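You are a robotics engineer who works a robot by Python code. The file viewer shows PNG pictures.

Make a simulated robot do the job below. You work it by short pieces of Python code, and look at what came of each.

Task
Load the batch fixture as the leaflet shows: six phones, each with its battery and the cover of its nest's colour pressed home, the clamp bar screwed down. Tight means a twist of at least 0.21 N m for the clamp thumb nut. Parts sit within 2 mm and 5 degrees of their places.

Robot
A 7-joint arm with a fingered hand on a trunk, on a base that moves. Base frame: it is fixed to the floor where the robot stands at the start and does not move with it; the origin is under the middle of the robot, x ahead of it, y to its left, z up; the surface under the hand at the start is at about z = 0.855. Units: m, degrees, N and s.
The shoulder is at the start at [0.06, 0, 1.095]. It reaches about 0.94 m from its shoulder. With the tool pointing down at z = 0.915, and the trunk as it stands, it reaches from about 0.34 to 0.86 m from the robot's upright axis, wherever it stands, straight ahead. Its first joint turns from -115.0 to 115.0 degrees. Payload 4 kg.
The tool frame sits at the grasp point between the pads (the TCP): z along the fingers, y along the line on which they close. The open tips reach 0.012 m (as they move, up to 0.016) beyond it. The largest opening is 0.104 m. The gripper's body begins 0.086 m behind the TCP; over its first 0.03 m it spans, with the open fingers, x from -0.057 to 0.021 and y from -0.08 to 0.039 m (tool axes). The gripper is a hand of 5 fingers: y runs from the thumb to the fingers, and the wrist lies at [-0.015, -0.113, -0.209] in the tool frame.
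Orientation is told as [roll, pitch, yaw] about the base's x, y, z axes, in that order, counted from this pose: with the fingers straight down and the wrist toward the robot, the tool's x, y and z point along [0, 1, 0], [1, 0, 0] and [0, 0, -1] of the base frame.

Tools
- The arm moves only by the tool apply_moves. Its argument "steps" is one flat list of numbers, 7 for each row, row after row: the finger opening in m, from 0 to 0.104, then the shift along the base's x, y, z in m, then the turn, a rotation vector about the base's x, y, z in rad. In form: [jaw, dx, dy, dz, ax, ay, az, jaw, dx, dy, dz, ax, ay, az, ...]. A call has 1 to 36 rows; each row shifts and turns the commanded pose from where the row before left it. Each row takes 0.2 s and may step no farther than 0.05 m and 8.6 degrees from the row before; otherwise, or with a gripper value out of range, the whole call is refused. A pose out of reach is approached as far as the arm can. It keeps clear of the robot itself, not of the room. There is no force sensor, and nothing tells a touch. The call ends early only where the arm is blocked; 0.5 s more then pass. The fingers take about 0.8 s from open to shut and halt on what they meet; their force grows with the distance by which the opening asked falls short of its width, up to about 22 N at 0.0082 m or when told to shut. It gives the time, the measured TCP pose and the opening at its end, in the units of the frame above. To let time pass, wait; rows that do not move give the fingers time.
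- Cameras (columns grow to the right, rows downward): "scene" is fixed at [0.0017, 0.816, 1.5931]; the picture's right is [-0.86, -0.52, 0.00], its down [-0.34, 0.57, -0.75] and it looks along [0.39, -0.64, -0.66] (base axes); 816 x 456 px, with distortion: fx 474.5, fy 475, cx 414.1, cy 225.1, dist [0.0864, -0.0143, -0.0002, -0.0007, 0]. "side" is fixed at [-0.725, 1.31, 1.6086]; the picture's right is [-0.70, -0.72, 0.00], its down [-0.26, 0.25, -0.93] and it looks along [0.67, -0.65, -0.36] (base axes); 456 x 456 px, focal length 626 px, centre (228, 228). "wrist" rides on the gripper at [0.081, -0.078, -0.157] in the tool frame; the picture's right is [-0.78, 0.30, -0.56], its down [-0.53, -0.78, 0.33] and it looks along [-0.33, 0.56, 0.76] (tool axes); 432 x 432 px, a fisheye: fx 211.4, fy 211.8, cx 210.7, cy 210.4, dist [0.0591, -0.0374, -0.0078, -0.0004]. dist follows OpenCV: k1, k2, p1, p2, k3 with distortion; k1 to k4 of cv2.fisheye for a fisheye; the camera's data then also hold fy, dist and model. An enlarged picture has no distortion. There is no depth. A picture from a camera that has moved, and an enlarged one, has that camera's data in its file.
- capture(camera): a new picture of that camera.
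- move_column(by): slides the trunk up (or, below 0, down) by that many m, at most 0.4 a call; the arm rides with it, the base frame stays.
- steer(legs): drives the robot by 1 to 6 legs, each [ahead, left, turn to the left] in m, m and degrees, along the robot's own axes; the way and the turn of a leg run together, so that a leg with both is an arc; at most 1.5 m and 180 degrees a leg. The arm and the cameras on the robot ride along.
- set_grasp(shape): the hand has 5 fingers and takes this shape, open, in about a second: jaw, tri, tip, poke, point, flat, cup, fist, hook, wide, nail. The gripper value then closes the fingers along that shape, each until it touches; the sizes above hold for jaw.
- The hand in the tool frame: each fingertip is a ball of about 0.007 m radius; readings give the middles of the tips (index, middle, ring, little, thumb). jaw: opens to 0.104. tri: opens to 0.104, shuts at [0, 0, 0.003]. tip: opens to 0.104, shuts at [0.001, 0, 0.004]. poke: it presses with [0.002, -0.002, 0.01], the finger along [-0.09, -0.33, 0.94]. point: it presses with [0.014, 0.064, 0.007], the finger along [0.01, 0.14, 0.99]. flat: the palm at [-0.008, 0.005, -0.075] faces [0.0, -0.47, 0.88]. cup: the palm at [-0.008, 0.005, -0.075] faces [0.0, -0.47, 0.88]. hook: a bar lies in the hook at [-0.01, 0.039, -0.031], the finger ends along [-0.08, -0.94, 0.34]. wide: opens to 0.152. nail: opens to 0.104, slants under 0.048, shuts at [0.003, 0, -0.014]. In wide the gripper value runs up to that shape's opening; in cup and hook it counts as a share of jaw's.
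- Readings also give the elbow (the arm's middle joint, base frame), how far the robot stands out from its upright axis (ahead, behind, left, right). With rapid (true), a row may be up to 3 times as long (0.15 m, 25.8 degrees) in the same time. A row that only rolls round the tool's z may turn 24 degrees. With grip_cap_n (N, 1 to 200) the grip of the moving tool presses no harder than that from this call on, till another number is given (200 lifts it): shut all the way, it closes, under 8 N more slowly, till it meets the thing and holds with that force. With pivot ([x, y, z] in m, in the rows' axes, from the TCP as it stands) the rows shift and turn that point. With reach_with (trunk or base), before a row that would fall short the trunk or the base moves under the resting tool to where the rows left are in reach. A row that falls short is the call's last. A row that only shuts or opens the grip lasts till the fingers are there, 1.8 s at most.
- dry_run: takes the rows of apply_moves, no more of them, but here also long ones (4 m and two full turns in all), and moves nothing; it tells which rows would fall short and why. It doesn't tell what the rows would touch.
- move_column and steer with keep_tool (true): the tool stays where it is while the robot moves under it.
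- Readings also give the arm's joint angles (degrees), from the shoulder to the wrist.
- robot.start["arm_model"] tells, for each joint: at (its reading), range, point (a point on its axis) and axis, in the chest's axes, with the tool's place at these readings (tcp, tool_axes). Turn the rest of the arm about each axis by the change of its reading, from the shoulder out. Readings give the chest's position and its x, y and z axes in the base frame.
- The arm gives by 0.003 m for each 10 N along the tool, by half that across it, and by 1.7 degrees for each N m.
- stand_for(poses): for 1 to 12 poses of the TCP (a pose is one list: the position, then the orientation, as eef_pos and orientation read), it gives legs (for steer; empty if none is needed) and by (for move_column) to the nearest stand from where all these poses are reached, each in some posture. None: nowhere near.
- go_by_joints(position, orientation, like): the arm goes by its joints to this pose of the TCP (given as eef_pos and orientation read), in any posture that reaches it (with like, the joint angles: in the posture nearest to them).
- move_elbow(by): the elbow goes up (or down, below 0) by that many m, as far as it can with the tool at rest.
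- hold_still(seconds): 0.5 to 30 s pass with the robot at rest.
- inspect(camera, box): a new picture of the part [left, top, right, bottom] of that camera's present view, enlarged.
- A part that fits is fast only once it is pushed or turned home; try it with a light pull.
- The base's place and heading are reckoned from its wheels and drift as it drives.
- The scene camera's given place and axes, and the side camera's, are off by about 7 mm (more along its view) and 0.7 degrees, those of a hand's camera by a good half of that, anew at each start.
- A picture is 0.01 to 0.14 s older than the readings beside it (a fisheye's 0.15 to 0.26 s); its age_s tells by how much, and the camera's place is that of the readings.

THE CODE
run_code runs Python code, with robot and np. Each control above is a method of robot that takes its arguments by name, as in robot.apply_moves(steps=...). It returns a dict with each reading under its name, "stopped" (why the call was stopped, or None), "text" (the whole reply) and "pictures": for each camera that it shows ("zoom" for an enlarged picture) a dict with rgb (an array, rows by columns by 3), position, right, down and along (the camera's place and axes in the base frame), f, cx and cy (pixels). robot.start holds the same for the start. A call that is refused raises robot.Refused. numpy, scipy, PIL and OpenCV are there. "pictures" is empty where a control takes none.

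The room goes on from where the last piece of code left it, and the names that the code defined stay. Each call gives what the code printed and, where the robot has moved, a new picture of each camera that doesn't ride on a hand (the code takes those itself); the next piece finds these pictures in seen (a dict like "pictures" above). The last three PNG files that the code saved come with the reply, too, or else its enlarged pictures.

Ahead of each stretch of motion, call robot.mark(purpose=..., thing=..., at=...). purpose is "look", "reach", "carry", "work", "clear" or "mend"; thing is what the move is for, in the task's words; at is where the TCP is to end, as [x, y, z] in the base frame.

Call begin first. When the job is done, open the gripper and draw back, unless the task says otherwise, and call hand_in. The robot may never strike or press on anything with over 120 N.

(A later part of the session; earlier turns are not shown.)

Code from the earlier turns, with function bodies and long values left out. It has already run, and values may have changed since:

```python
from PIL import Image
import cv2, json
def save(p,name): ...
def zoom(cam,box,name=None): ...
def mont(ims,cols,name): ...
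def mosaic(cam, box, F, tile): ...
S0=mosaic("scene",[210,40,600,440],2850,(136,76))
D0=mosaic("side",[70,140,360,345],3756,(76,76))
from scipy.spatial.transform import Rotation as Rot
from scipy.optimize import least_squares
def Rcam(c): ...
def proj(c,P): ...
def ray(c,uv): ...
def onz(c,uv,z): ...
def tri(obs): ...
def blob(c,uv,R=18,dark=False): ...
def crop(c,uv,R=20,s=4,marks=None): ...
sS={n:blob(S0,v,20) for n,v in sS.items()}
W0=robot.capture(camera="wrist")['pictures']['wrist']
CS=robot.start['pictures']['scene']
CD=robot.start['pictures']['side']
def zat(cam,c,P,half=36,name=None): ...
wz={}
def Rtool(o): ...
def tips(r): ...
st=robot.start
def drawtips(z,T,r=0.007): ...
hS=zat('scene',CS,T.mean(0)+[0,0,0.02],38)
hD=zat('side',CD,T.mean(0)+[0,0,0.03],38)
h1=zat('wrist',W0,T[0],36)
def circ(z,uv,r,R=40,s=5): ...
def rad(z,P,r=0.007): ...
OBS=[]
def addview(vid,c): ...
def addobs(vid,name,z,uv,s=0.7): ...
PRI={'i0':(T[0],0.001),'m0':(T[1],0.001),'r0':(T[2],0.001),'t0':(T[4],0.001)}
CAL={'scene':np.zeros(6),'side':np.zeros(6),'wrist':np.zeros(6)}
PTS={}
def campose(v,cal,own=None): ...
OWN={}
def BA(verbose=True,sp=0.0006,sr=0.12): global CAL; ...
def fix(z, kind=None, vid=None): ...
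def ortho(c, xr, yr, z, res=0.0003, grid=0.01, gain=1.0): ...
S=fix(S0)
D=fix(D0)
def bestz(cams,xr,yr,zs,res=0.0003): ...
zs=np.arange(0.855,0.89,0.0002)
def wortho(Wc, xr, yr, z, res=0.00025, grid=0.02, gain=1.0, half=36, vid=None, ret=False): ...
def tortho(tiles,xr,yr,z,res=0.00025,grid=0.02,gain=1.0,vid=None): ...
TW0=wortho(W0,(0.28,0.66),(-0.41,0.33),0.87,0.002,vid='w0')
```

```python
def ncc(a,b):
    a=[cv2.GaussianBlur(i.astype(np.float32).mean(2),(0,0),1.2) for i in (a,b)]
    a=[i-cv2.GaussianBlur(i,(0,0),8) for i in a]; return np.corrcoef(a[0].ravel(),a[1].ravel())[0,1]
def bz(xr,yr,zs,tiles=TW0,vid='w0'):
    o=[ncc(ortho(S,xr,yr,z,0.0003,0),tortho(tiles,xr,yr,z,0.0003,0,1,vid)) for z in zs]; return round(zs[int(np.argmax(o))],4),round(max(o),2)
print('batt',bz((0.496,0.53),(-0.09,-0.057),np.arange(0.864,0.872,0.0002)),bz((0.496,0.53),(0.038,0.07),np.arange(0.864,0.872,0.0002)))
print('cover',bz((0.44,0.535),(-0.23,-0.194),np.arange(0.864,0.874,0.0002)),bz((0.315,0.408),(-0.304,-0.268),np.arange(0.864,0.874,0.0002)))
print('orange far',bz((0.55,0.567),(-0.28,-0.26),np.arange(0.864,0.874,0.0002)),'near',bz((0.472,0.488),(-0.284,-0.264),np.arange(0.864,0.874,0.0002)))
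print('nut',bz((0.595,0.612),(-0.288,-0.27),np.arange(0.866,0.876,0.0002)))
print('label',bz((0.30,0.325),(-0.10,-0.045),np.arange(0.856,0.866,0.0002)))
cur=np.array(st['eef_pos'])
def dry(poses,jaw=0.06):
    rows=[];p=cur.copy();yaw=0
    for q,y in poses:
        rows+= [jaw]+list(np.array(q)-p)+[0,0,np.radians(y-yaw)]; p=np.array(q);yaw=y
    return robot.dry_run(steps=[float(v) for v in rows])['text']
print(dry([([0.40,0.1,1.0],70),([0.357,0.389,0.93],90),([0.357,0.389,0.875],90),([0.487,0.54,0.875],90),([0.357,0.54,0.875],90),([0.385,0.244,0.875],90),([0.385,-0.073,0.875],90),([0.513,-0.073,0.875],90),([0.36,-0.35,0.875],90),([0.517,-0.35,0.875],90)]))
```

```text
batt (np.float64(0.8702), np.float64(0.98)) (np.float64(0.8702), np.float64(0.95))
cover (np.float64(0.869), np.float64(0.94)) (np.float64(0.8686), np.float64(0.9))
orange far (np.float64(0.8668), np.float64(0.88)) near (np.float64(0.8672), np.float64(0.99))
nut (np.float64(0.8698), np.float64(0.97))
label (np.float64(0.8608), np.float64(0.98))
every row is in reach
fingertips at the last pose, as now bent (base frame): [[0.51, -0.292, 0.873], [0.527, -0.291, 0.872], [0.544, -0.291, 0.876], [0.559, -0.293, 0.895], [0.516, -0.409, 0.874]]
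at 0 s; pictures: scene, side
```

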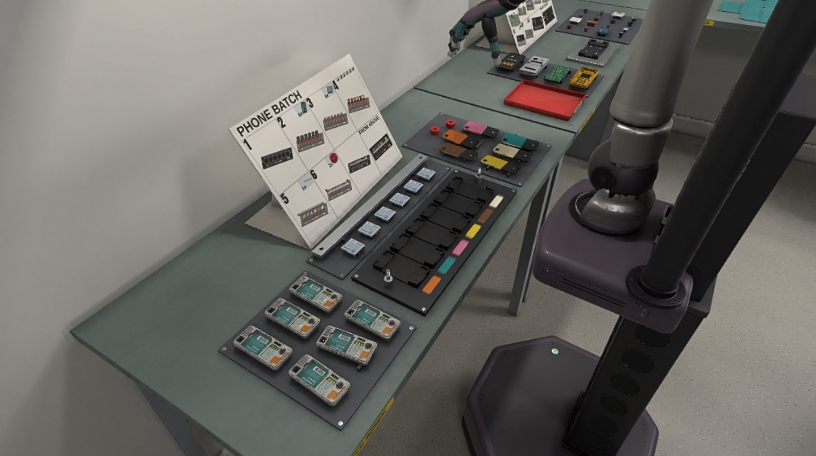

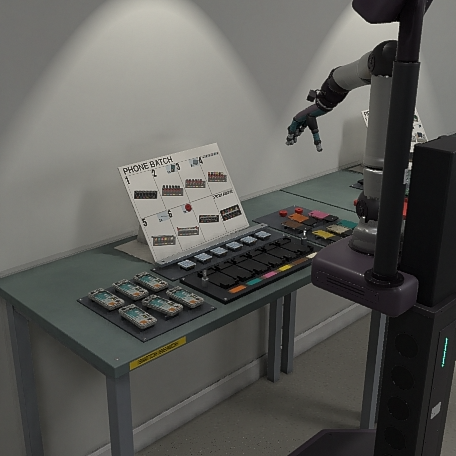

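```python
CMD=dict(p=np.array(st['eef_pos']),R=Rot.from_euler('xyz',[0,0,0]),jaw=0.104)
LOG=[]; last=st
def Y(yaw,roll=0,pitch=0): return Rot.from_euler('xyz',[roll,pitch,yaw],degrees=True)
def show(r):
    print('t',r['t'],'pos',r['eef_pos'],'ori',r['orientation'],'w',r['gripper_width'],'stopped',r['stopped'],'| cmd',CMD['p'].round(4),CMD['R'].as_euler('xyz',degrees=True).round(2),CMD['jaw'])
    print('  tips',r['fingertips'],'q',r['joint angles'],'chest',r['chest position'])
def send(poses,quiet=False,**kw):
    # poses: list of (p,R,jaw)
    global last
    rows=[];p,R=CMD['p'],CMD['R']
    for q,Q,j in poses:
        rows.append([float(j)]+[float(v) for v in q-p]+[float(v) for v in (Q*R.inv()).as_rotvec()]); p,R=q,Q
    for i in range(0,len(rows),36):
        r=robot.apply_moves(steps=sum(rows[i:i+36],[]),**kw)
        q,Q,j=poses[min(i+35,len(rows)-1)]; CMD.update(p=np.array(q),R=Q,jaw=j); last=r
        LOG.append((dict(CMD),{k:v for k,v in r.items() if k!='pictures'}))
        if r['stopped']: print('STOPPED',r['text']); break
    if not quiet: show(r)
    return r
def plan(wps,v=0.042,a=0.016,w=7.5,blend=0.03,vend=None):
    # wps: list of (p,R or None,jaw or None[,vmax on the way to it]); rounded corners, smooth speed
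    P=[CMD['p']];Rs=[CMD['R']];J=[CMD['jaw']];V=[]
    for wp in wps:
        P.append(np.array(wp[0],float)); Rs.append(wp[1] if wp[1] is not None else Rs[-1]); J.append(wp[2] if wp[2] is not None else J[-1]); V.append(wp[3] if len(wp)>3 else v)
    X=np.array([np.r_[p,(R*Rs[0].inv()).as_rotvec()*(v/np.radians(w)),j*0.3] for p,R,j in zip(P,Rs,J)])
    def nrm(d): return max(np.linalg.norm(d[:3]),np.linalg.norm(d[3:6]),abs(d[6]),1e-9)
    L=[nrm(X[i+1]-X[i]) for i in range(len(X)-1)]
    pts=[X[0]];vs=[V[0]]
    def line(a_,b_,vv):
        n=max(1,int(nrm(b_-a_)/0.0002))
        for t in np.linspace(0,1,n+1)[1:]: pts.append(a_+(b_-a_)*t); vs.append(vv)
    for i in range(1,len(X)):
        if i<len(X)-1:
            b1=min(blend,L[i-1]*0.5); b2=min(blend,L[i]*0.5)
            A=X[i]+(X[i-1]-X[i])*b1/L[i-1]; B=X[i]+(X[i+1]-X[i])*b2/L[i]
            line(pts[-1],A,V[i-1])
            cosang=((X[i]-A)[:3]@(B-X[i])[:3])/max(np.linalg.norm((X[i]-A)[:3])*np.linalg.norm((B-X[i])[:3]),1e-12)
            vc=max(V[i-1],V[i]) if cosang>0.9 else min(max(V[i-1],V[i]),max(0.008,np.sqrt(a*max(b1,b2))*1.2))
            for t in np.linspace(0,1,int((b1+b2)/0.0002)+2)[1:]: pts.append((1-t)**2*A+2*t*(1-t)*X[i]+t*t*B); vs.append(min(vc,V[i-1] if t<.5 else V[i]))
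        else: line(pts[-1],X[i],V[i-1])
    pts=np.array(pts); ds=np.array([nrm(d) for d in np.diff(pts,axis=0)]); vs=np.array(vs); vs[0]=vs[-1]=0.0015
    for i in range(1,len(vs)): vs[i]=min(vs[i],np.sqrt(vs[i-1]**2+2*a*ds[i-1]))
    for i in range(len(vs)-2,-1,-1): vs[i]=min(vs[i],np.sqrt(vs[i+1]**2+2*a*ds[i]))
    t=np.r_[0,np.cumsum(ds/((vs[1:]+vs[:-1])/2))]; n=max(1,int(np.ceil(t[-1]-0.1)))
    out=[]
    for tt in np.linspace(0,t[-1],n+1)[1:]:
        x=np.array([np.interp(tt,t,pts[:,k]) for k in range(7)])
        out.append((x[:3],Rot.from_rotvec(x[3:6]*np.radians(w)/v)*Rs[0],float(np.clip(round(x[6]/0.3,5),0,0.104))))
    return out
def go(wps,quiet=False,cap=None,**kw):
    return send(plan(wps,**kw),quiet,**({'grip_cap_n':cap} if cap else {}))
def grip(j,cap=None,n=1,quiet=False):
    return send([(CMD['p'],CMD['R'],j)]*n,quiet,**({'grip_cap_n':cap} if cap else {}))
robot.mark(purpose="reach",thing="first phone",at=[0.357,0.389,0.872])
r=robot.set_grasp(shape="tri"); show(r)
r=go([([0.362,0.37,0.97],Y(90),0.056),([0.359,0.389,0.915],None,None)],blend=0.06)
W1=robot.capture(camera="wrist")['pictures']['wrist']; r1=r
Image.fromarray(cv2.resize(W1['rgb'],None,fx=2,fy=2,interpolation=cv2.INTER_CUBIC)).save('a.png')
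hS1=zat('scene',CS,np.array(r['eef_pos'])+[0,0,0.0],38); hD1=zat('side',CD,np.array(r['eef_pos']),38)
mont([drawtips(fix(hS1),tips(r)),drawtips(fix(hD1),tips(r))],2,'b.png')
```

```text
t 0.9 pos [0.4592, -0.191, 1.1482] ori [-0.1, 0.1, 0.1] w 0.102 stopped None | cmd [ 0.4592 -0.1906  1.1486] [0. 0. 0.] 0.104
  tips [[0.008, 0.0584, 0.0027], [-0.0088, 0.059, 0.0037], [-0.0244, -0.0081, -0.0501], [-0.0369, -0.009, -0.0559], [-0.0005, -0.0589, 0.0022]] q [20.3, 2.1, -16.0, 102.3, 29.2, 48.2, -50.6] chest [0.0002, 0.0, 1.0948]
t 6.0 pos [0.3594, 0.3897, 0.9147] ori [0.0, -0.1, 90.0] w 0.0559 stopped None | cmd [0.359 0.389 0.915] [ 0.  0. 90.] 0.056
  tips [[0.0085, 0.0351, 0.0033], [-0.0089, 0.0357, 0.0035], [-0.025, -0.0073, -0.0551], [-0.0378, -0.008, -0.0613], [0.0004, -0.0361, 0.0031]] q [-22.5, 34.7, 23.5, 106.8, 43.8, 21.7, -89.2] chest [0.0011, 0.0019, 1.095]
at 6 s; pictures: scene, side, a.png, b.png
```

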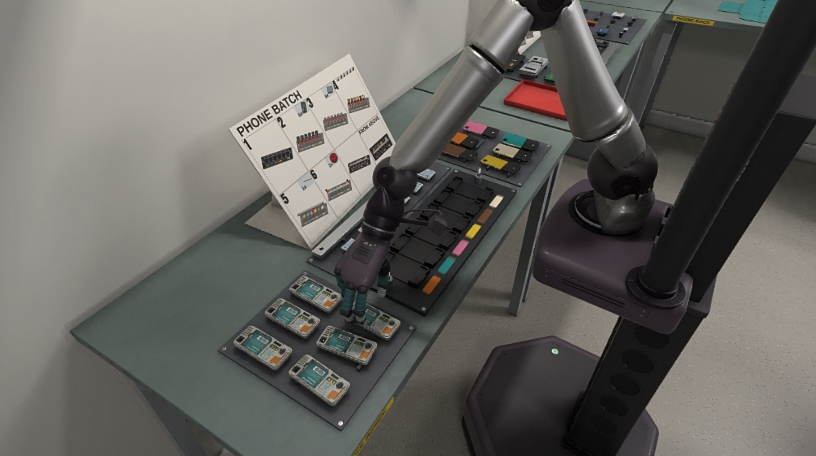

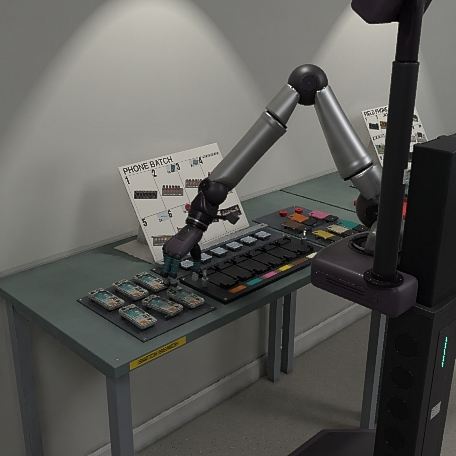

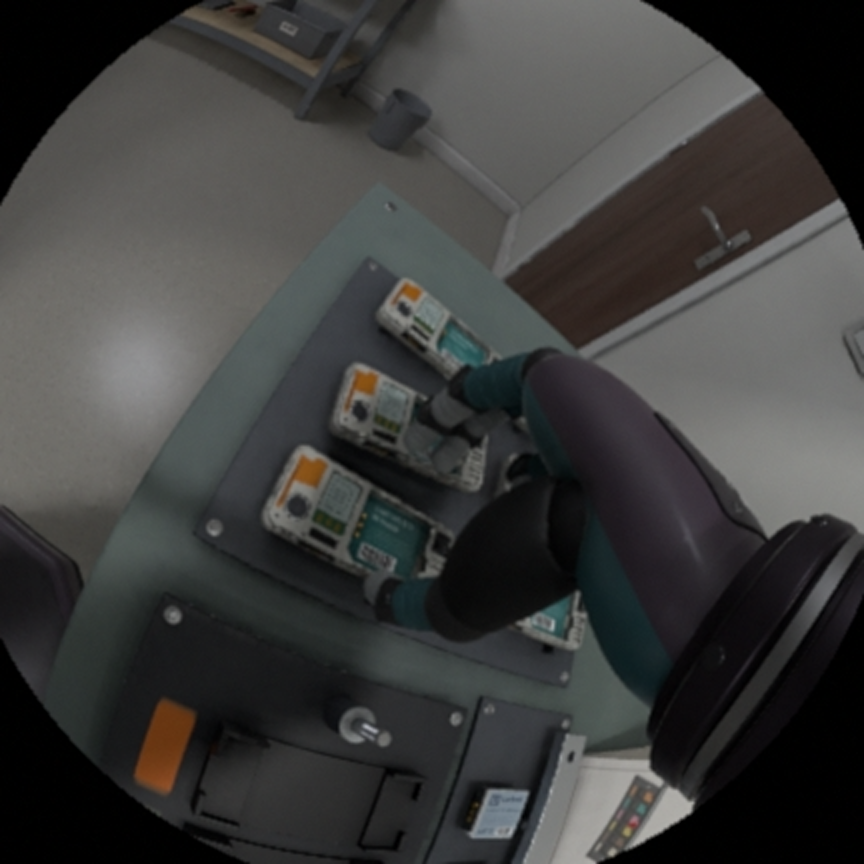

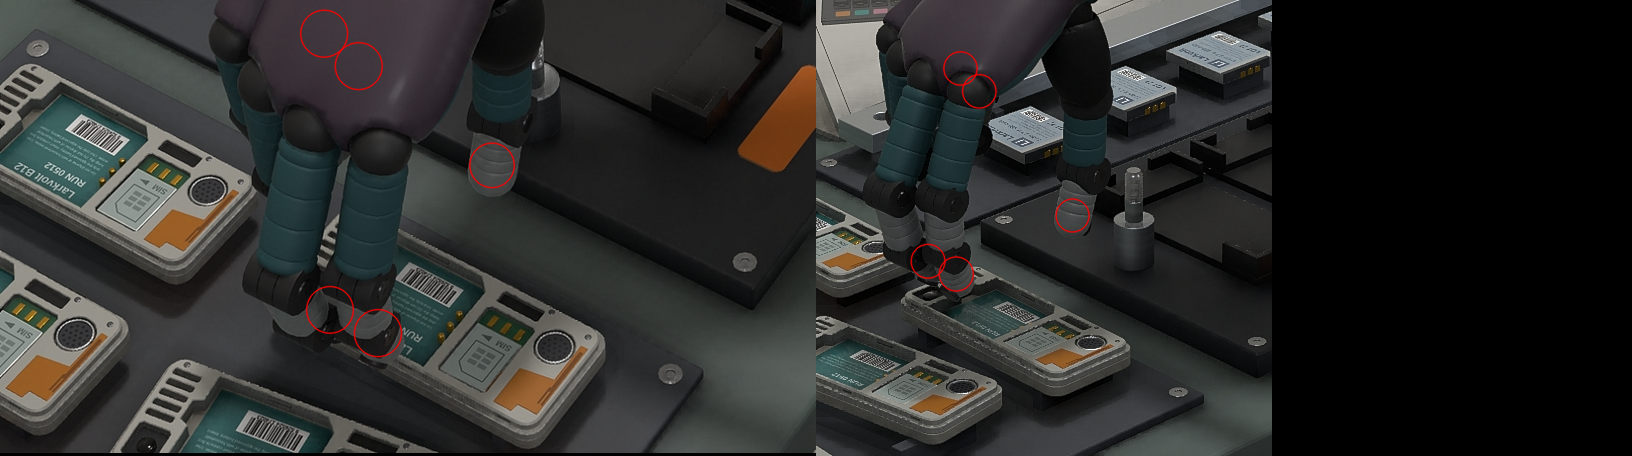

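```python
addview('w1',W1); W1f=fix(W1,'wrist')
T1=tips(r1)
a=zat('wrist',W1f,T1[:2].mean(0),36); b=zat('wrist',W1f,T1[4],36)
w1a,w1b=a,b
mont([cv2.resize(drawtips(fix(a),T1),None,fx=2,fy=2),cv2.resize(drawtips(fix(b),T1[4:],0.008),None,fx=2,fy=2)],2,'a.png')
mont([crop(dict(rgb=drawtips(fix(hS1),T1)),(400,260),170,2.5,[]),crop(dict(rgb=drawtips(fix(hD1),T1)),(170,220),142,3,[])],2,'b.png')
def screwpics(W,names,half=24,vid=None):
    Wf=fix(W,'wrist',vid); out={}
    for n in names:
        uv=proj(Wf,PTS[n])
        if np.hypot(uv[0]-210.7,uv[1]-210.4)<205:
            z=zat('wrist',Wf,PTS[n],half); out[n]=(z,proj(fix(z,'wrist',vid),PTS[n]))
    return out
sp1=screwpics(W1,['P1','P2','P3','F1','F2','B1','B2'])
print(sp1.keys())
mont([crop(z,uv,50,3) for z,uv in sp1.values()],4,'c.png')
```

```text
dict_keys(['P1', 'P2', 'P3', 'F1', 'F2', 'B1', 'B2'])
at 6 s; pictures: a.png, b.png, c.png
```

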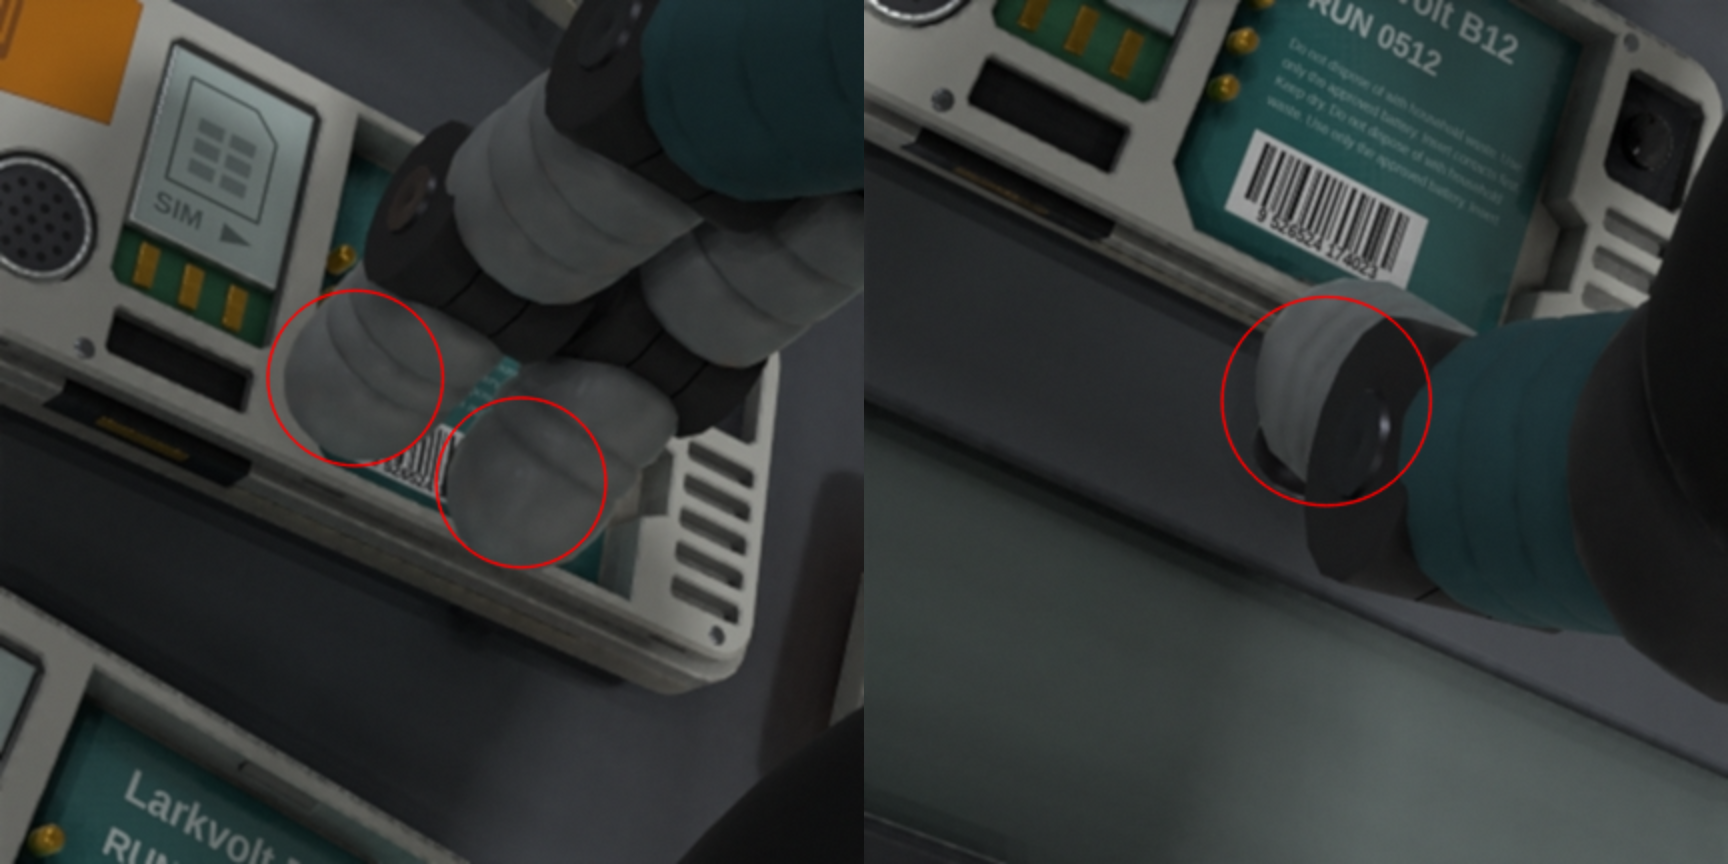

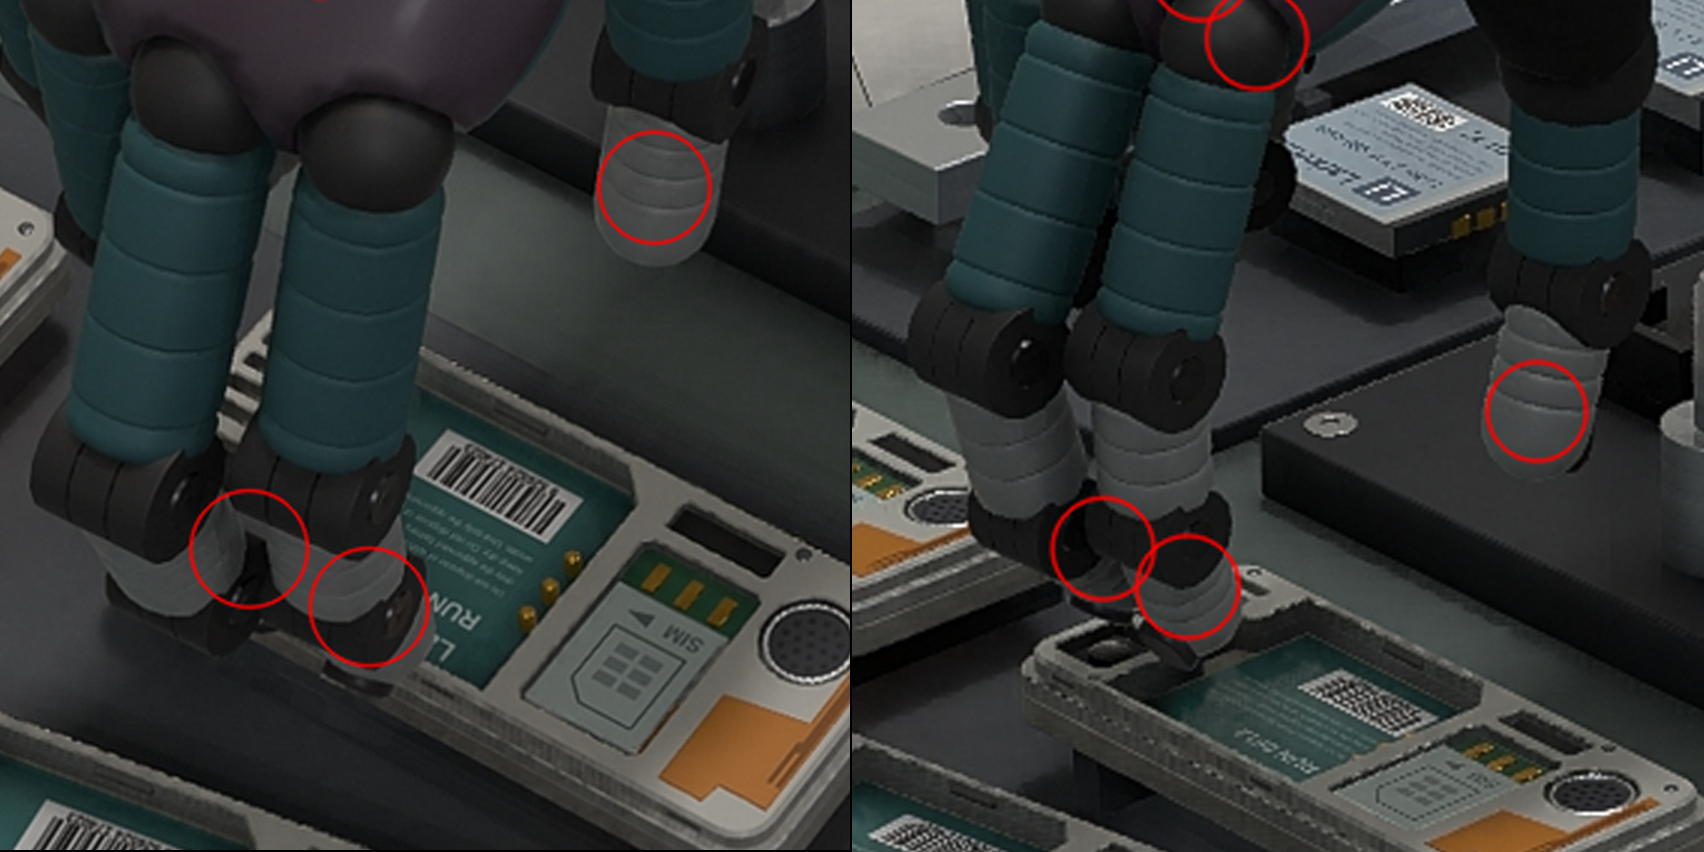

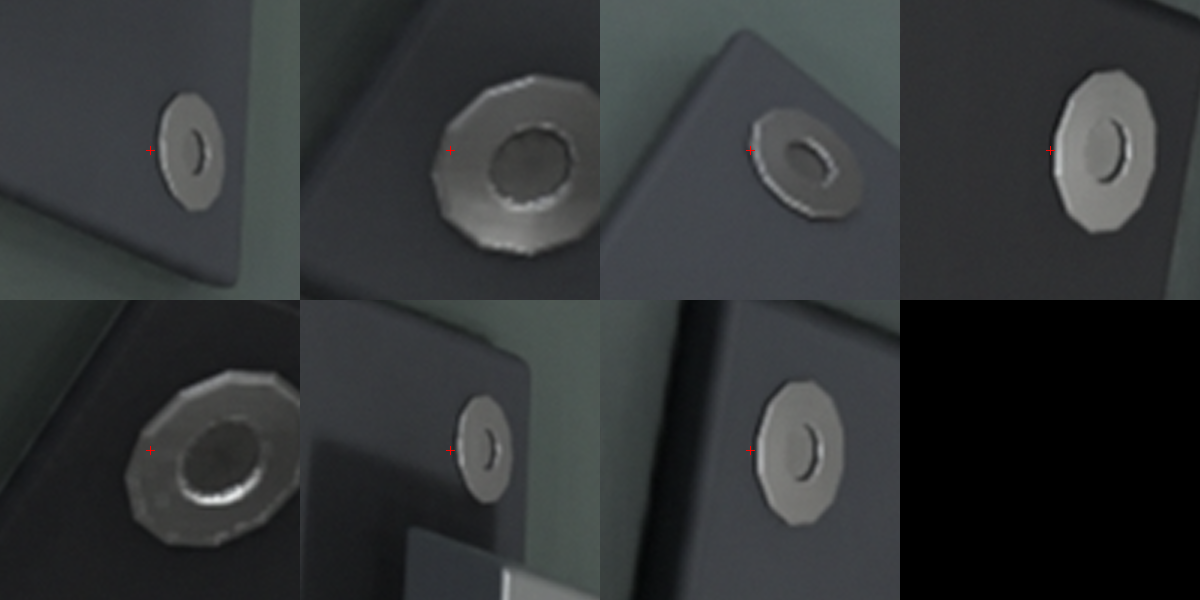

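```python
def findcircle(c,P,r=0.004,search=0.006,res=0.0001,rtol=0.0005,sign=1):
    # centre of a bright disc in plane z=P[2]; returns world xy, radius, score
    H=search+r+0.002; n=int(2*H/res)+1; g=np.linspace(-H,H,n)
    X,Yg=np.meshgrid(P[0]+g,P[1]+g,indexing='ij'); uv=proj(c,np.stack([X,Yg,np.full_like(X,P[2])],-1)).astype(np.float32)
    im=cv2.GaussianBlur(np.sqrt(cv2.remap(c['rgb'],uv[...,0],uv[...,1],cv2.INTER_CUBIC,borderMode=cv2.BORDER_REPLICATE).astype(np.float32).mean(2)),(0,0),1.5)
    gx,gy=np.gradient(im); st_=g[1]-g[0]
    th=np.linspace(0,2*np.pi,72,endpoint=False); from scipy.ndimage import map_coordinates as mc
    def sc(x,y,rr):
        i=(x[...,None]+rr*np.cos(th)+H)/st_; j=(y[...,None]+rr*np.sin(th)+H)/st_
        e=-sign*(mc(gx,[i,j],order=1)*np.cos(th)+mc(gy,[i,j],order=1)*np.sin(th))
        return (np.sign(e)*np.sqrt(np.abs(e))).mean(-1)
    gg=np.arange(-search,search,0.00015); A,B=np.meshgrid(gg,gg,indexing='ij')
    best=max(((s.max(),A.ravel()[s.argmax()],B.ravel()[s.argmax()],rr) for rr in np.linspace(r-rtol,r+rtol,5) for s in [sc(A.ravel(),B.ravel(),rr)]))
    from scipy.optimize import minimize
    o=minimize(lambda x:-sc(np.array(x[0]*1e-3),np.array(x[1]*1e-3),x[2]*1e-3),np.array(best[1:])*1e3,method='Nelder-Mead',options=dict(initial_simplex=np.array(best[1:])*1e3+np.vstack([np.zeros(3),0.1*np.eye(3)])))
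    return np.array([P[0]+o.x[0]*1e-3,P[1]+o.x[1]*1e-3,P[2]]),o.x[2]*1e-3,-o.fun
def redo(vid,n,z,kind=None,s=0.7,search=0.006):
    c=fix(z,kind,vid if vid not in('scene','side') else None); Q,rr,q=findcircle(c,PTS[n],0.0039,search,rtol=0.0002); uv=proj(c,Q)
    OBS[:]=[o for o in OBS if not(o[0]==vid and o[1]==n)]; addobs(vid,n,z,uv,s); return uv,Q,rr,q
ims=[]
for n in sS: uv,Q,rr,q=redo('scene',n,S0,search=0.002,s=0.5); ims.append(crop(S0,uv)); print(n,(uv-sS[n]).round(1),round(rr*1e3,2),end='; ')
for n in wz: uv,Q,rr,q=redo('w0',n,wz[n],search=0.002,s=0.5); ims.append(crop(wz[n],uv))
for n,(z,_) in sp1.items(): uv,Q,rr,q=redo('w1',n,z,s=1.0); ims.append(crop(z,uv,40,2)); print(n,((Q-PTS[n])*1e3).round(1),round(rr*1e3,2),end='; ')
mont(ims,8,'a.png')
addobs('w1','i1',w1a,(186,189),2.5); addobs('w1','m1',w1a,(268,240.5),2)
addobs('scene','t1',hS1,(492.8,171.2),1); addobs('side','t1',hD1,(256.3,219.3),1); addobs('side','i1',hD1,(140.7,279.3),1.5); addobs('scene','i1',hS1,(379.6,341.2),3)
PRI.update({'i1':(T1[0],0.001),'m1':(T1[1],0.001),'t1':(T1[4],0.001)})
print(); sol=BA()
for n in sorted(PTS): print(n,PTS[n].round(4))
```

```text
P1 [ 0.1 -0.1] 3.97; P2 [-0.1 -0.3] 3.8; P3 [-0.4 -0.2] 3.74; P4 [ 0. -0.] 3.95; B1 [ 0.1 -0.1] 3.99; B2 [-0.1 -0. ] 3.93; B3 [-0.   0.9] 3.56; F1 [ 0.1 -0. ] 3.98; F2 [ 0.1 -0.1] 3.89; F3 [-0.2 -0.1] 4.09; F4 [0.  0.1] 4.11; C1 [ 0.2 -0.2] 4.04; C2 [0. 0.] 3.98; C3 [-0.1  0.2] 3.96; C4 [-0.1 -0.1] 4.08; P1 [5.1 1.2 0. ] 4.02; P2 [3.3 0.9 0. ] 3.9; P3 [3.3 2.3 0. ] 3.97; F1 [4.3 0.9 0. ] 4.01; F2 [3.1 0.7 0. ] 3.95; B1 [5.1 1.1 0. ] 4.05; B2 [4.6 0.9 0. ] 3.99; 
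cost 13.329114755372103 174 96
scene [-3.  -7.  -5.6] [0.12 0.19 0.45]
side [-2.1 -1.4  5.3] [-0.08 -0.65  0.15]
wrist [ 2.5 -3.6  9.1] [-0.16 -0.23 -0.22]
w0 [ 0.4 -0.4  0.2] [-0.02 -0.1   0.01]
w1 [-0.4 -0.2 -0.2] [-0.05  0.02 -0.03]
i0 [-0.   0.6  0.4]
m0 [-0.9 -0.4 -0.4]
r0 [0.8 0.7 0.2]
t0 [-0.6  0.8  0.1]
i1 [ 0.2  0.  -0.5]
m1 [-0.  -0.2 -0.1]
t1 [ 0.2  0.4 -0. ]
B1 [0.5718 0.3193 0.8556]
B2 [0.4878 0.3193 0.8556]
B3 [ 0.4876 -0.1439  0.8556]
C1 [ 0.6466 -0.1801  0.8556]
C2 [ 0.6467 -0.3939  0.8556]
C3 [ 0.293  -0.3933  0.8556]
C4 [ 0.2929 -0.1798  0.8556]
F1 [0.4568 0.3093 0.8626]
F2 [0.2928 0.3093 0.8626]
F3 [ 0.2929 -0.1339  0.8626]
F4 [ 0.4567 -0.134   0.8626]
P1 [0.5567 0.3553 0.8556]
P2 [0.2928 0.3554 0.8556]
P3 [0.2927 0.569  0.8556]
P4 [0.5567 0.569  0.8556]
i0 [ 0.5167 -0.1841  1.146 ]
i1 [0.3511 0.4249 0.911 ]
m0 [ 0.5181 -0.2013  1.1446]
m1 [0.3683 0.4252 0.9111]
r0 [ 0.5185 -0.2177  1.1486]
t0 [ 0.3998 -0.1904  1.1465]
t1 [0.3592 0.354  0.9115]
at 6 s; pictures: a.png
```

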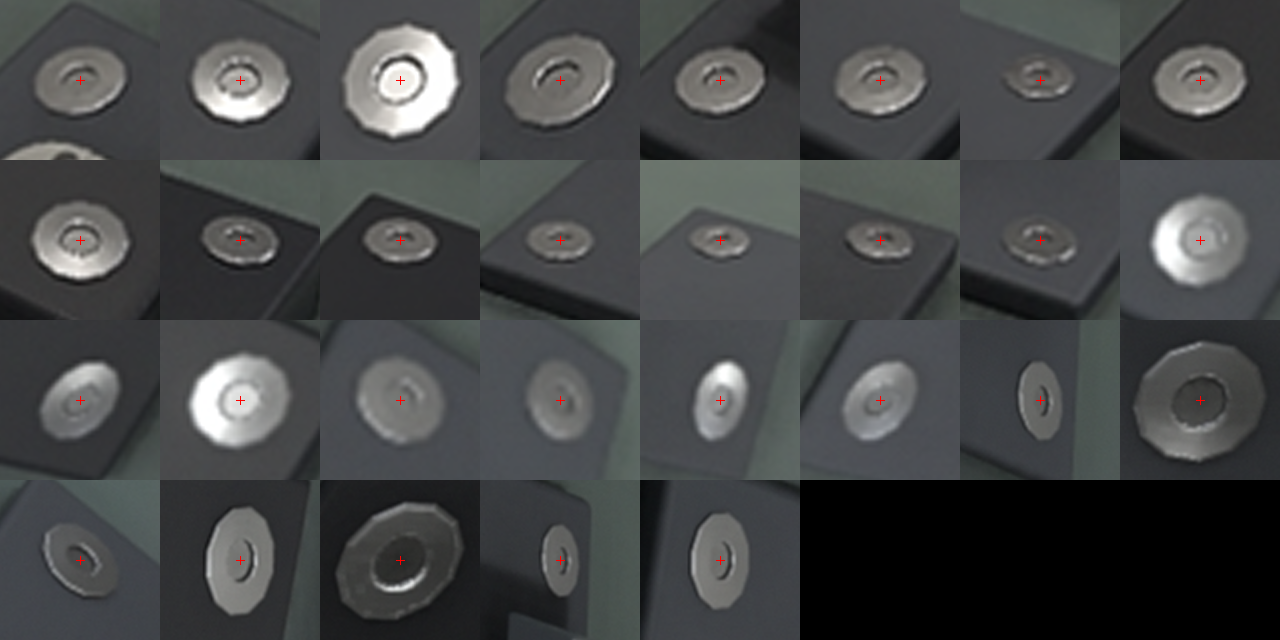

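```python
S=fix(S0); D=fix(D0)
def totool(P,r): return (np.asarray(P)-np.array(r['eef_pos']))@Rtool(r['orientation'])
a,b,c,d=fix(hS1),fix(hD1),fix(w1a,'wrist','w1'),fix(w1b,'wrist','w1')
for n,o in {'PIP':[(a,(382.4,286)),(b,(139.3,203.3)),(c,(304,12.5))],'DIP':[(a,(389.6,334.4)),(b,(146.7,254.7)),(c,(206,96))],'tIP':[(a,(526.4,123.6)),(b,(282,174.7)),(d,(250,216))]}.items():
    P,e=tri([(x,np.array(y)) for x,y in o]); print(n,(totool(P,r1)*1e3).round(1),e)
a,b,c=fix(hS),fix(hD),fix(h1,'wrist','w0')
for n,o in {'PIP open':[(a,(380,234)),(b,(147,236)),(c,(275,178))],'DIP open':[(a,(359,289)),(b,(132,278)),(c,(200,205))],'tIP open':[(a,(614,325)),(b,(300,300))]}.items():
    P,e=tri([(x,np.array(y)) for x,y in o]); print(n,(totool(P,st)*1e3).round(1),e)
TW1=wortho(W1,(0.28,0.47),(0.21,0.50),0.876,0.002,vid='w1',half=30); print(len(TW1))
print('phone top',bz((0.313,0.33),(0.372,0.405),np.arange(0.872,0.88,0.0002),TW1,'w1'),'floor',bz((0.358,0.385),(0.378,0.40),np.arange(0.868,0.875,0.0002),TW1,'w1'))
Image.fromarray(np.hstack([tortho(TW1,(0.295,0.42),(0.355,0.425),0.8765,0.000125,0.01,1.5,'w1'),ortho(S,(0.295,0.42),(0.355,0.425),0.8765,0.000125,0.01,1.5)])).save('a.png')
Image.fromarray(tortho(TW1,(0.29,0.46),(0.19,0.32),0.872,0.00015,0.01,2.2,'w1')).save('b.png')
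```

```text
PIP [ 18.6  43.1 -36.8] [array([0.6, 1.5]), array([ 0.5, -0.1]), array([3.4, 1.1])]
DIP [ 17.8  40.4 -12.3] [array([ 2.2, -1.5]), array([-1.8,  0.6]), array([-0.3, -0.3])]
tIP [  9.3 -42.3 -18.6] [array([ 0.1, -0.4]), array([-0.1,  0.2]), array([-0. , -0.4])]
PIP open [ 16.   43.4 -35.9] [array([ 1.2, -0.3]), array([-1.6, -0. ]), array([0.6, 2.9])]
DIP open [ 14.7  52.3 -12.2] [array([-0.1, -0. ]), array([-0.1, -0.1]), array([-0.1,  0.5])]
tIP open [  8.6 -52.3 -18.2] [array([-0.7,  1. ]), array([ 0.5, -0.7])]
26
phone top (np.float64(0.8766), np.float64(0.84)) floor (np.float64(0.8716), np.float64(0.98))
at 6 s; pictures: a.png, b.png
```

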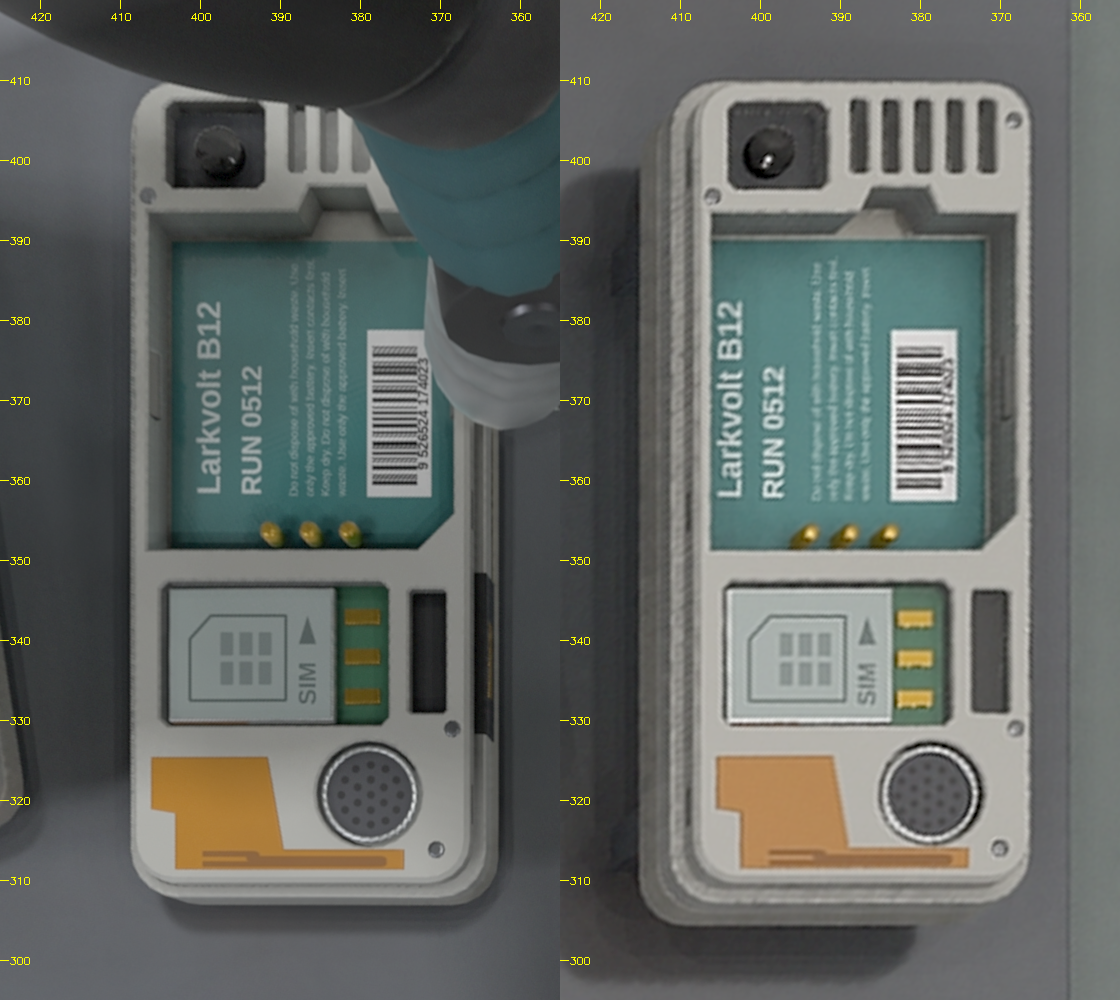

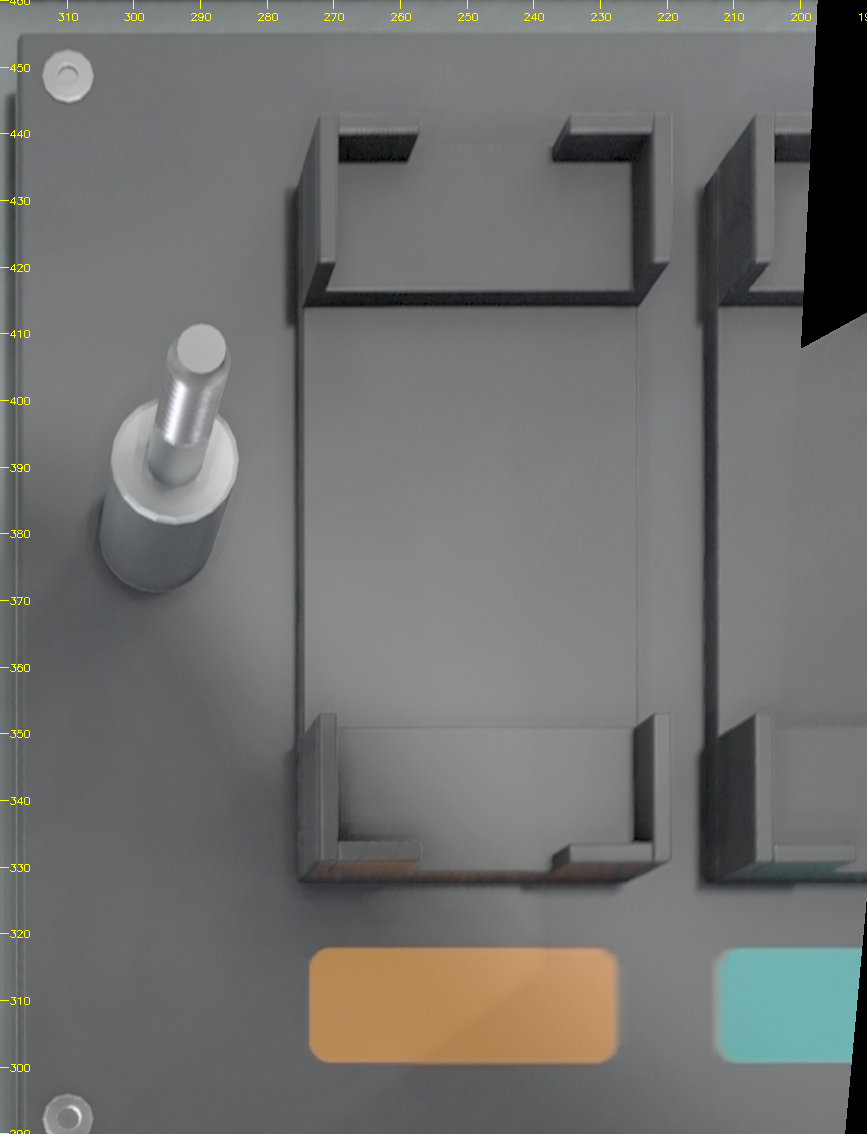

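```python
def multi(xr,yr,z,res,srcs,gain=2.0,grid=0.005):
    out=[]
    for s in srcs:
        out.append(ortho(s,xr,yr,z,res,grid,gain) if isinstance(s,dict) else tortho(s[0],xr,yr,z,res,grid,gain,s[1]))
    return np.hstack(out)
Image.fromarray(np.vstack([multi((0.412,0.446),(0.214,0.278),0.873,0.0001,[(TW1,'w1'),S]),multi((0.324,0.358),(0.214,0.278),0.873,0.0001,[(TW1,'w1'),S])])).save('a.png')
Image.fromarray(np.vstack([multi((0.412,0.446),(-0.102,-0.038),0.873,0.0001,[(TW0,'w0'),S]),multi((0.324,0.358),(-0.102,-0.038),0.873,0.0001,[(TW0,'w0'),S])])).save('b.png')
```

```text
at 6 s; pictures: a.png, b.png
```

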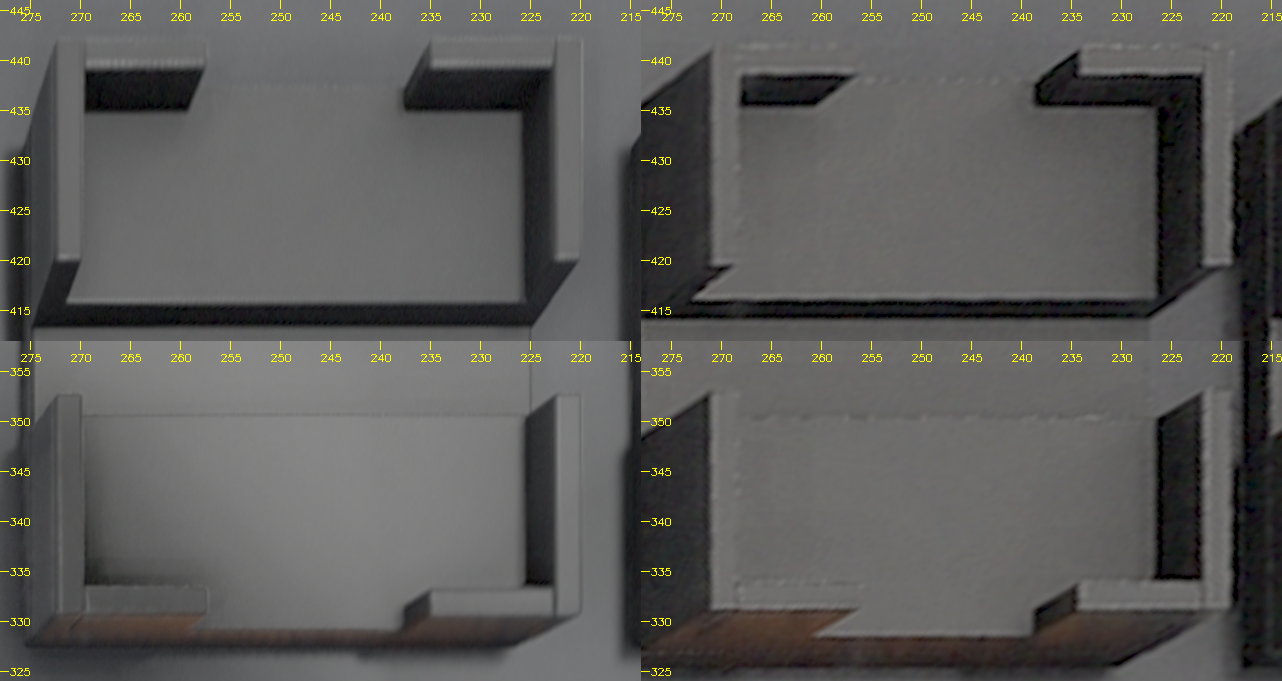

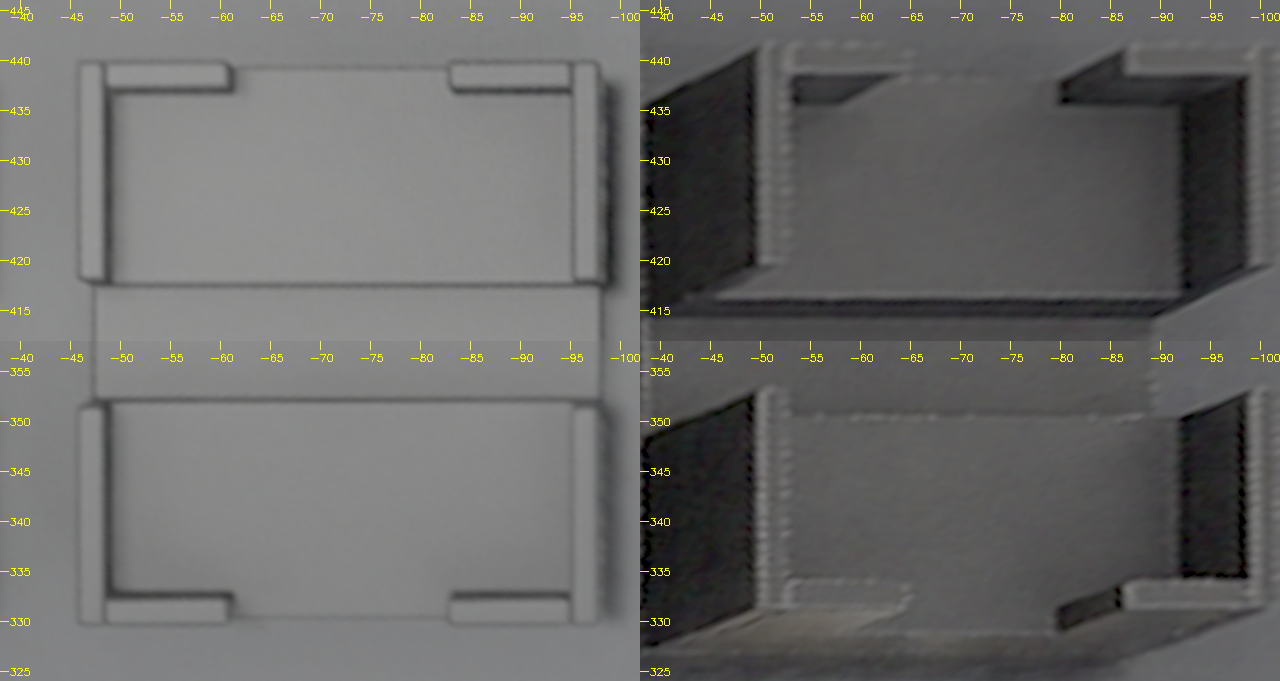

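```python
NEST=[np.array([0.3848,0.0877+0.0638*(2.5-i)]) for i in range(6)]
RES=0.000125
def mk(p,yaw=0,roll=0,pitch=0): return (np.array(p,float),Y(yaw,roll,pitch))
def L2W(pose,Q): return pose[0]+pose[1].apply(np.asarray(Q,float).reshape(-1,3)).reshape(np.shape(Q))
def lgrid(c,hx,hy,res=RES):
    nx,ny=int(round(hx/res)),int(round(hy/res))
    X,Yg=np.meshgrid(c[0]-np.arange(-nx,nx+1)*res,c[1]-np.arange(-ny,ny+1)*res,indexing='ij'); return np.stack([X,Yg,np.full_like(X,c[2])],-1)
def sample(cams,P):
    # cams: corrected tiles of one view; blended sample at world points
    acc=np.zeros(P.shape[:2]+(3,),np.float32); wt=np.zeros(P.shape[:2],np.float32)
    cor=P[[0,0,-1,-1],[0,-1,0,-1]]
    for c in cams:
        h,w=c['rgb'].shape[:2]; q=proj(c,cor)
        if q[:,0].max()<0 or q[:,0].min()>w or q[:,1].max()<0 or q[:,1].min()>h or ((cor-c['position'])@c['along']).min()<=0: continue
        uv=proj(c,P).astype(np.float32)
        wm=np.minimum(np.minimum(uv[...,0],w-1-uv[...,0]),np.minimum(uv[...,1],h-1-uv[...,1])).clip(0,20)
        acc+=cv2.remap(c['rgb'],uv[...,0],uv[...,1],cv2.INTER_CUBIC).astype(np.float32)*wm[...,None]; wt+=wm
    return acc/np.maximum(wt,1e-6)[...,None],wt>0
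def feat(im,s=1.6):
    g=np.log(im.clip(0,255)+12); g=cv2.GaussianBlur(g,(0,0),s); return (g-cv2.GaussianBlur(g,(0,0),12)).astype(np.float32)
def lview(cams,pose,hx,hy,z=0,res=RES,gain=1.5,c=(0,0)):
    im,_=sample(cams,L2W(pose,lgrid((c[0],c[1],z),hx,hy,res))); return (255*(im.clip(0,255)/255)**(1/gain)).astype(np.uint8)
def mkpatches(spec,pose,cams,cams2=None):
    out=[]
    for (x,y,z,hx,hy) in spec:
        c=np.array([x,y,z])*1e-3; hx*=1e-3; hy*=1e-3; pad=24
        def f(cs,c): return feat(sample(cs,L2W(pose,lgrid(c,hx+pad*RES,hy+pad*RES)))[0])[pad:-pad,pad:-pad]
        if cams2 is not None:
            zs=c[2]+np.arange(-0.002,0.00201,0.0001); s=[np.corrcoef(f(cams,np.r_[c[:2],zz]).ravel(),f(cams2,np.r_[c[:2],zz]).ravel())[0,1] for zz in zs]
            c[2]=zs[np.argmax(s)]; print((c*1e3).round(1),round(max(s),2),end='; ')
        out.append(dict(c=c,hx=hx,hy=hy,t=f(cams,c)))
    return out
def match(pt,pose,cams,search):
    n=int(round(search/RES)); pad=16
    nx,ny=(pt['t'].shape[0]-1)//2,(pt['t'].shape[1]-1)//2
    im,ok=sample(cams,L2W(pose,lgrid(pt['c'],(nx+n+pad)*RES,(ny+n+pad)*RES)))
    if ok[n+pad:-n-pad,n+pad:-n-pad].mean()<0.98: return None
    s=cv2.matchTemplate(feat(im)[pad:-pad,pad:-pad].copy(),pt['t'].copy(),cv2.TM_CCOEFF_NORMED)
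    i,j=np.unravel_index(s.argmax(),s.shape)
    if i in(0,s.shape[0]-1) or j in (0,s.shape[1]-1): return None
    di=0.5*(s[i-1,j]-s[i+1,j])/(s[i-1,j]-2*s[i,j]+s[i+1,j]); dj=0.5*(s[i,j-1]-s[i,j+1])/(s[i,j-1]-2*s[i,j]+s[i,j+1])
    return L2W(pose,pt['c']-np.array([i+di-n,j+dj-n,0])*RES),s[i,j]
def fitpose(pats,pose,views,search=0.004,sig=(5,5,5,5,5,5),thr=0.6,it=3,verbose=True,name='',ws=None):
    # sig: prior sigmas (mm, deg) about the given pose
    p0=pose; sg=np.array(sig,float)*np.r_[[1e-3]*3,[np.pi/180]*3]; x=np.zeros(6); e=[]
    def mkp(x): return (p0[0]+x[:3],Rot.from_rotvec(x[3:])*p0[1])
    for k in range(it):
        obs=[]
        for vi,cams in enumerate(views):
            for pi,pt in enumerate(pats):
                m=match(pt,pose,cams,search if k==0 else max(0.0015,search/(1+k)))
                if m is not None and m[1]>thr:
                    d=m[0]-cams[0]['position']; obs.append((vi,pi,cams[0]['position'],d/np.linalg.norm(d),m[1]))
        if not obs: print(name,'no match'); return None
        def res(x):
            q=mkp(x); r=[]
            for vi,pi,o,d,s in obs:
                v=L2W(q,pats[pi]['c'])-o; r.append((v-d*(v@d))/(0.0001 if ws is None else ws[vi]))
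            return np.concatenate(r)
        x=least_squares(lambda x:np.r_[res(x),x/sg],x,x_scale=1e-3,loss='cauchy',f_scale=3 if k==0 else 1.5).x; pose=mkp(x)
    e=np.linalg.norm(res(x).reshape(-1,3),axis=1)
    if verbose: print(name,(pose[0]*1e3).round(2),pose[1].as_euler('xyz',degrees=True).round(2),'n',[sum(o[0]==v for o in obs) for v in range(len(views))],'res med/max',np.median(e).round(1),e.max().round(1))
    fitpose.obs=[(o[0],o[1],round(float(o[4]),2),round(float(ee),1)) for o,ee in zip(obs,e)]
    return pose
V1=[fix(t,'wrist','w1') for t in TW1]; V0=[fix(t,'wrist','w0') for t in TW0]
ph1=mk([0.3597,0.3874,0.8766])
PHP=mkpatches([(-38,15,0,4.5,3.5),(-37,3,0,4,3.5),(-46,9,0,2.5,5),(-46,-9,0,2.5,5.5),(-38.8,-8.5,0,5,5),(-21.5,8,-0.5,6,6),(-21.5,-1.5,-0.5,6,2.5),(2,9,-5,4.5,5),(14,10,-5,7,3),(4,-7,-5,5,3),(15,-7,-5,5,3)],ph1,V1,[S])
PHP+=mkpatches([(43,-4,0,5.5,5),(43,-13.5,0,5.5,6.5),(42,11,0,6,7)],ph1,[S])
print()
PH={}
for n,(x,y,a) in {'nr':(0.3597,0.3874,0),'fr':(0.4905,0.397,0.5),'nm':(0.366,0.4585,9),'fm':(0.4895,0.4635,0),'nl':(0.362,0.5365,-3),'fl':(0.489,0.538,0)}.items():
    PH[n]=fitpose(PHP,mk([x,y,0.8766],a),[[S],[D]],search=0.005,sig=(5,5,0.02,0.05,0.05,5),name=n,ws=[0.0001,0.0004])
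mont([lview([S],p,0.058,0.03,res=0.0002) for p in PH.values()],6,'a.png')
```

```text
[-38.   15.    0.4] 0.95; [-37.    3.    0.7] 0.98; [-46.    9.    0.5] 0.87; [-46.   -9.    0.2] 0.87; [-38.8  -8.5  -0.1] 0.76; [-21.5   8.   -0.2] 0.97; [-21.5  -1.5  -0.3] 0.93; [ 2.   9.  -5.1] 0.96; [14. 10. -5.] 0.98; [ 4.  -7.  -5.1] 0.96; [15.  -7.  -5.1] 0.97; 
nr [359.68 387.39 876.6 ] [0.   0.   0.02] n [14, 11] res med/max 0.4 1.3
fr [490.82 395.19 876.6 ] [ 0.01  0.01 -0.07] n [14, 11] res med/max 0.4 1.7
nm [366.04 456.37 876.6 ] [ 0.   -0.    8.63] n [14, 11] res med/max 0.4 1.4
fm [489.65 462.23 876.6 ] [ 0.   -0.01  0.06] n [14, 11] res med/max 0.5 1.1
nl [363.73 533.73 876.6 ] [ 0.    0.02 -3.16] n [14, 11] res med/max 0.5 1.4
fl [489.57 537.2  876.6 ] [ 0.   -0.01  0.07] n [14, 11] res med/max 0.4 1.2
at 6 s; pictures: a.png
```

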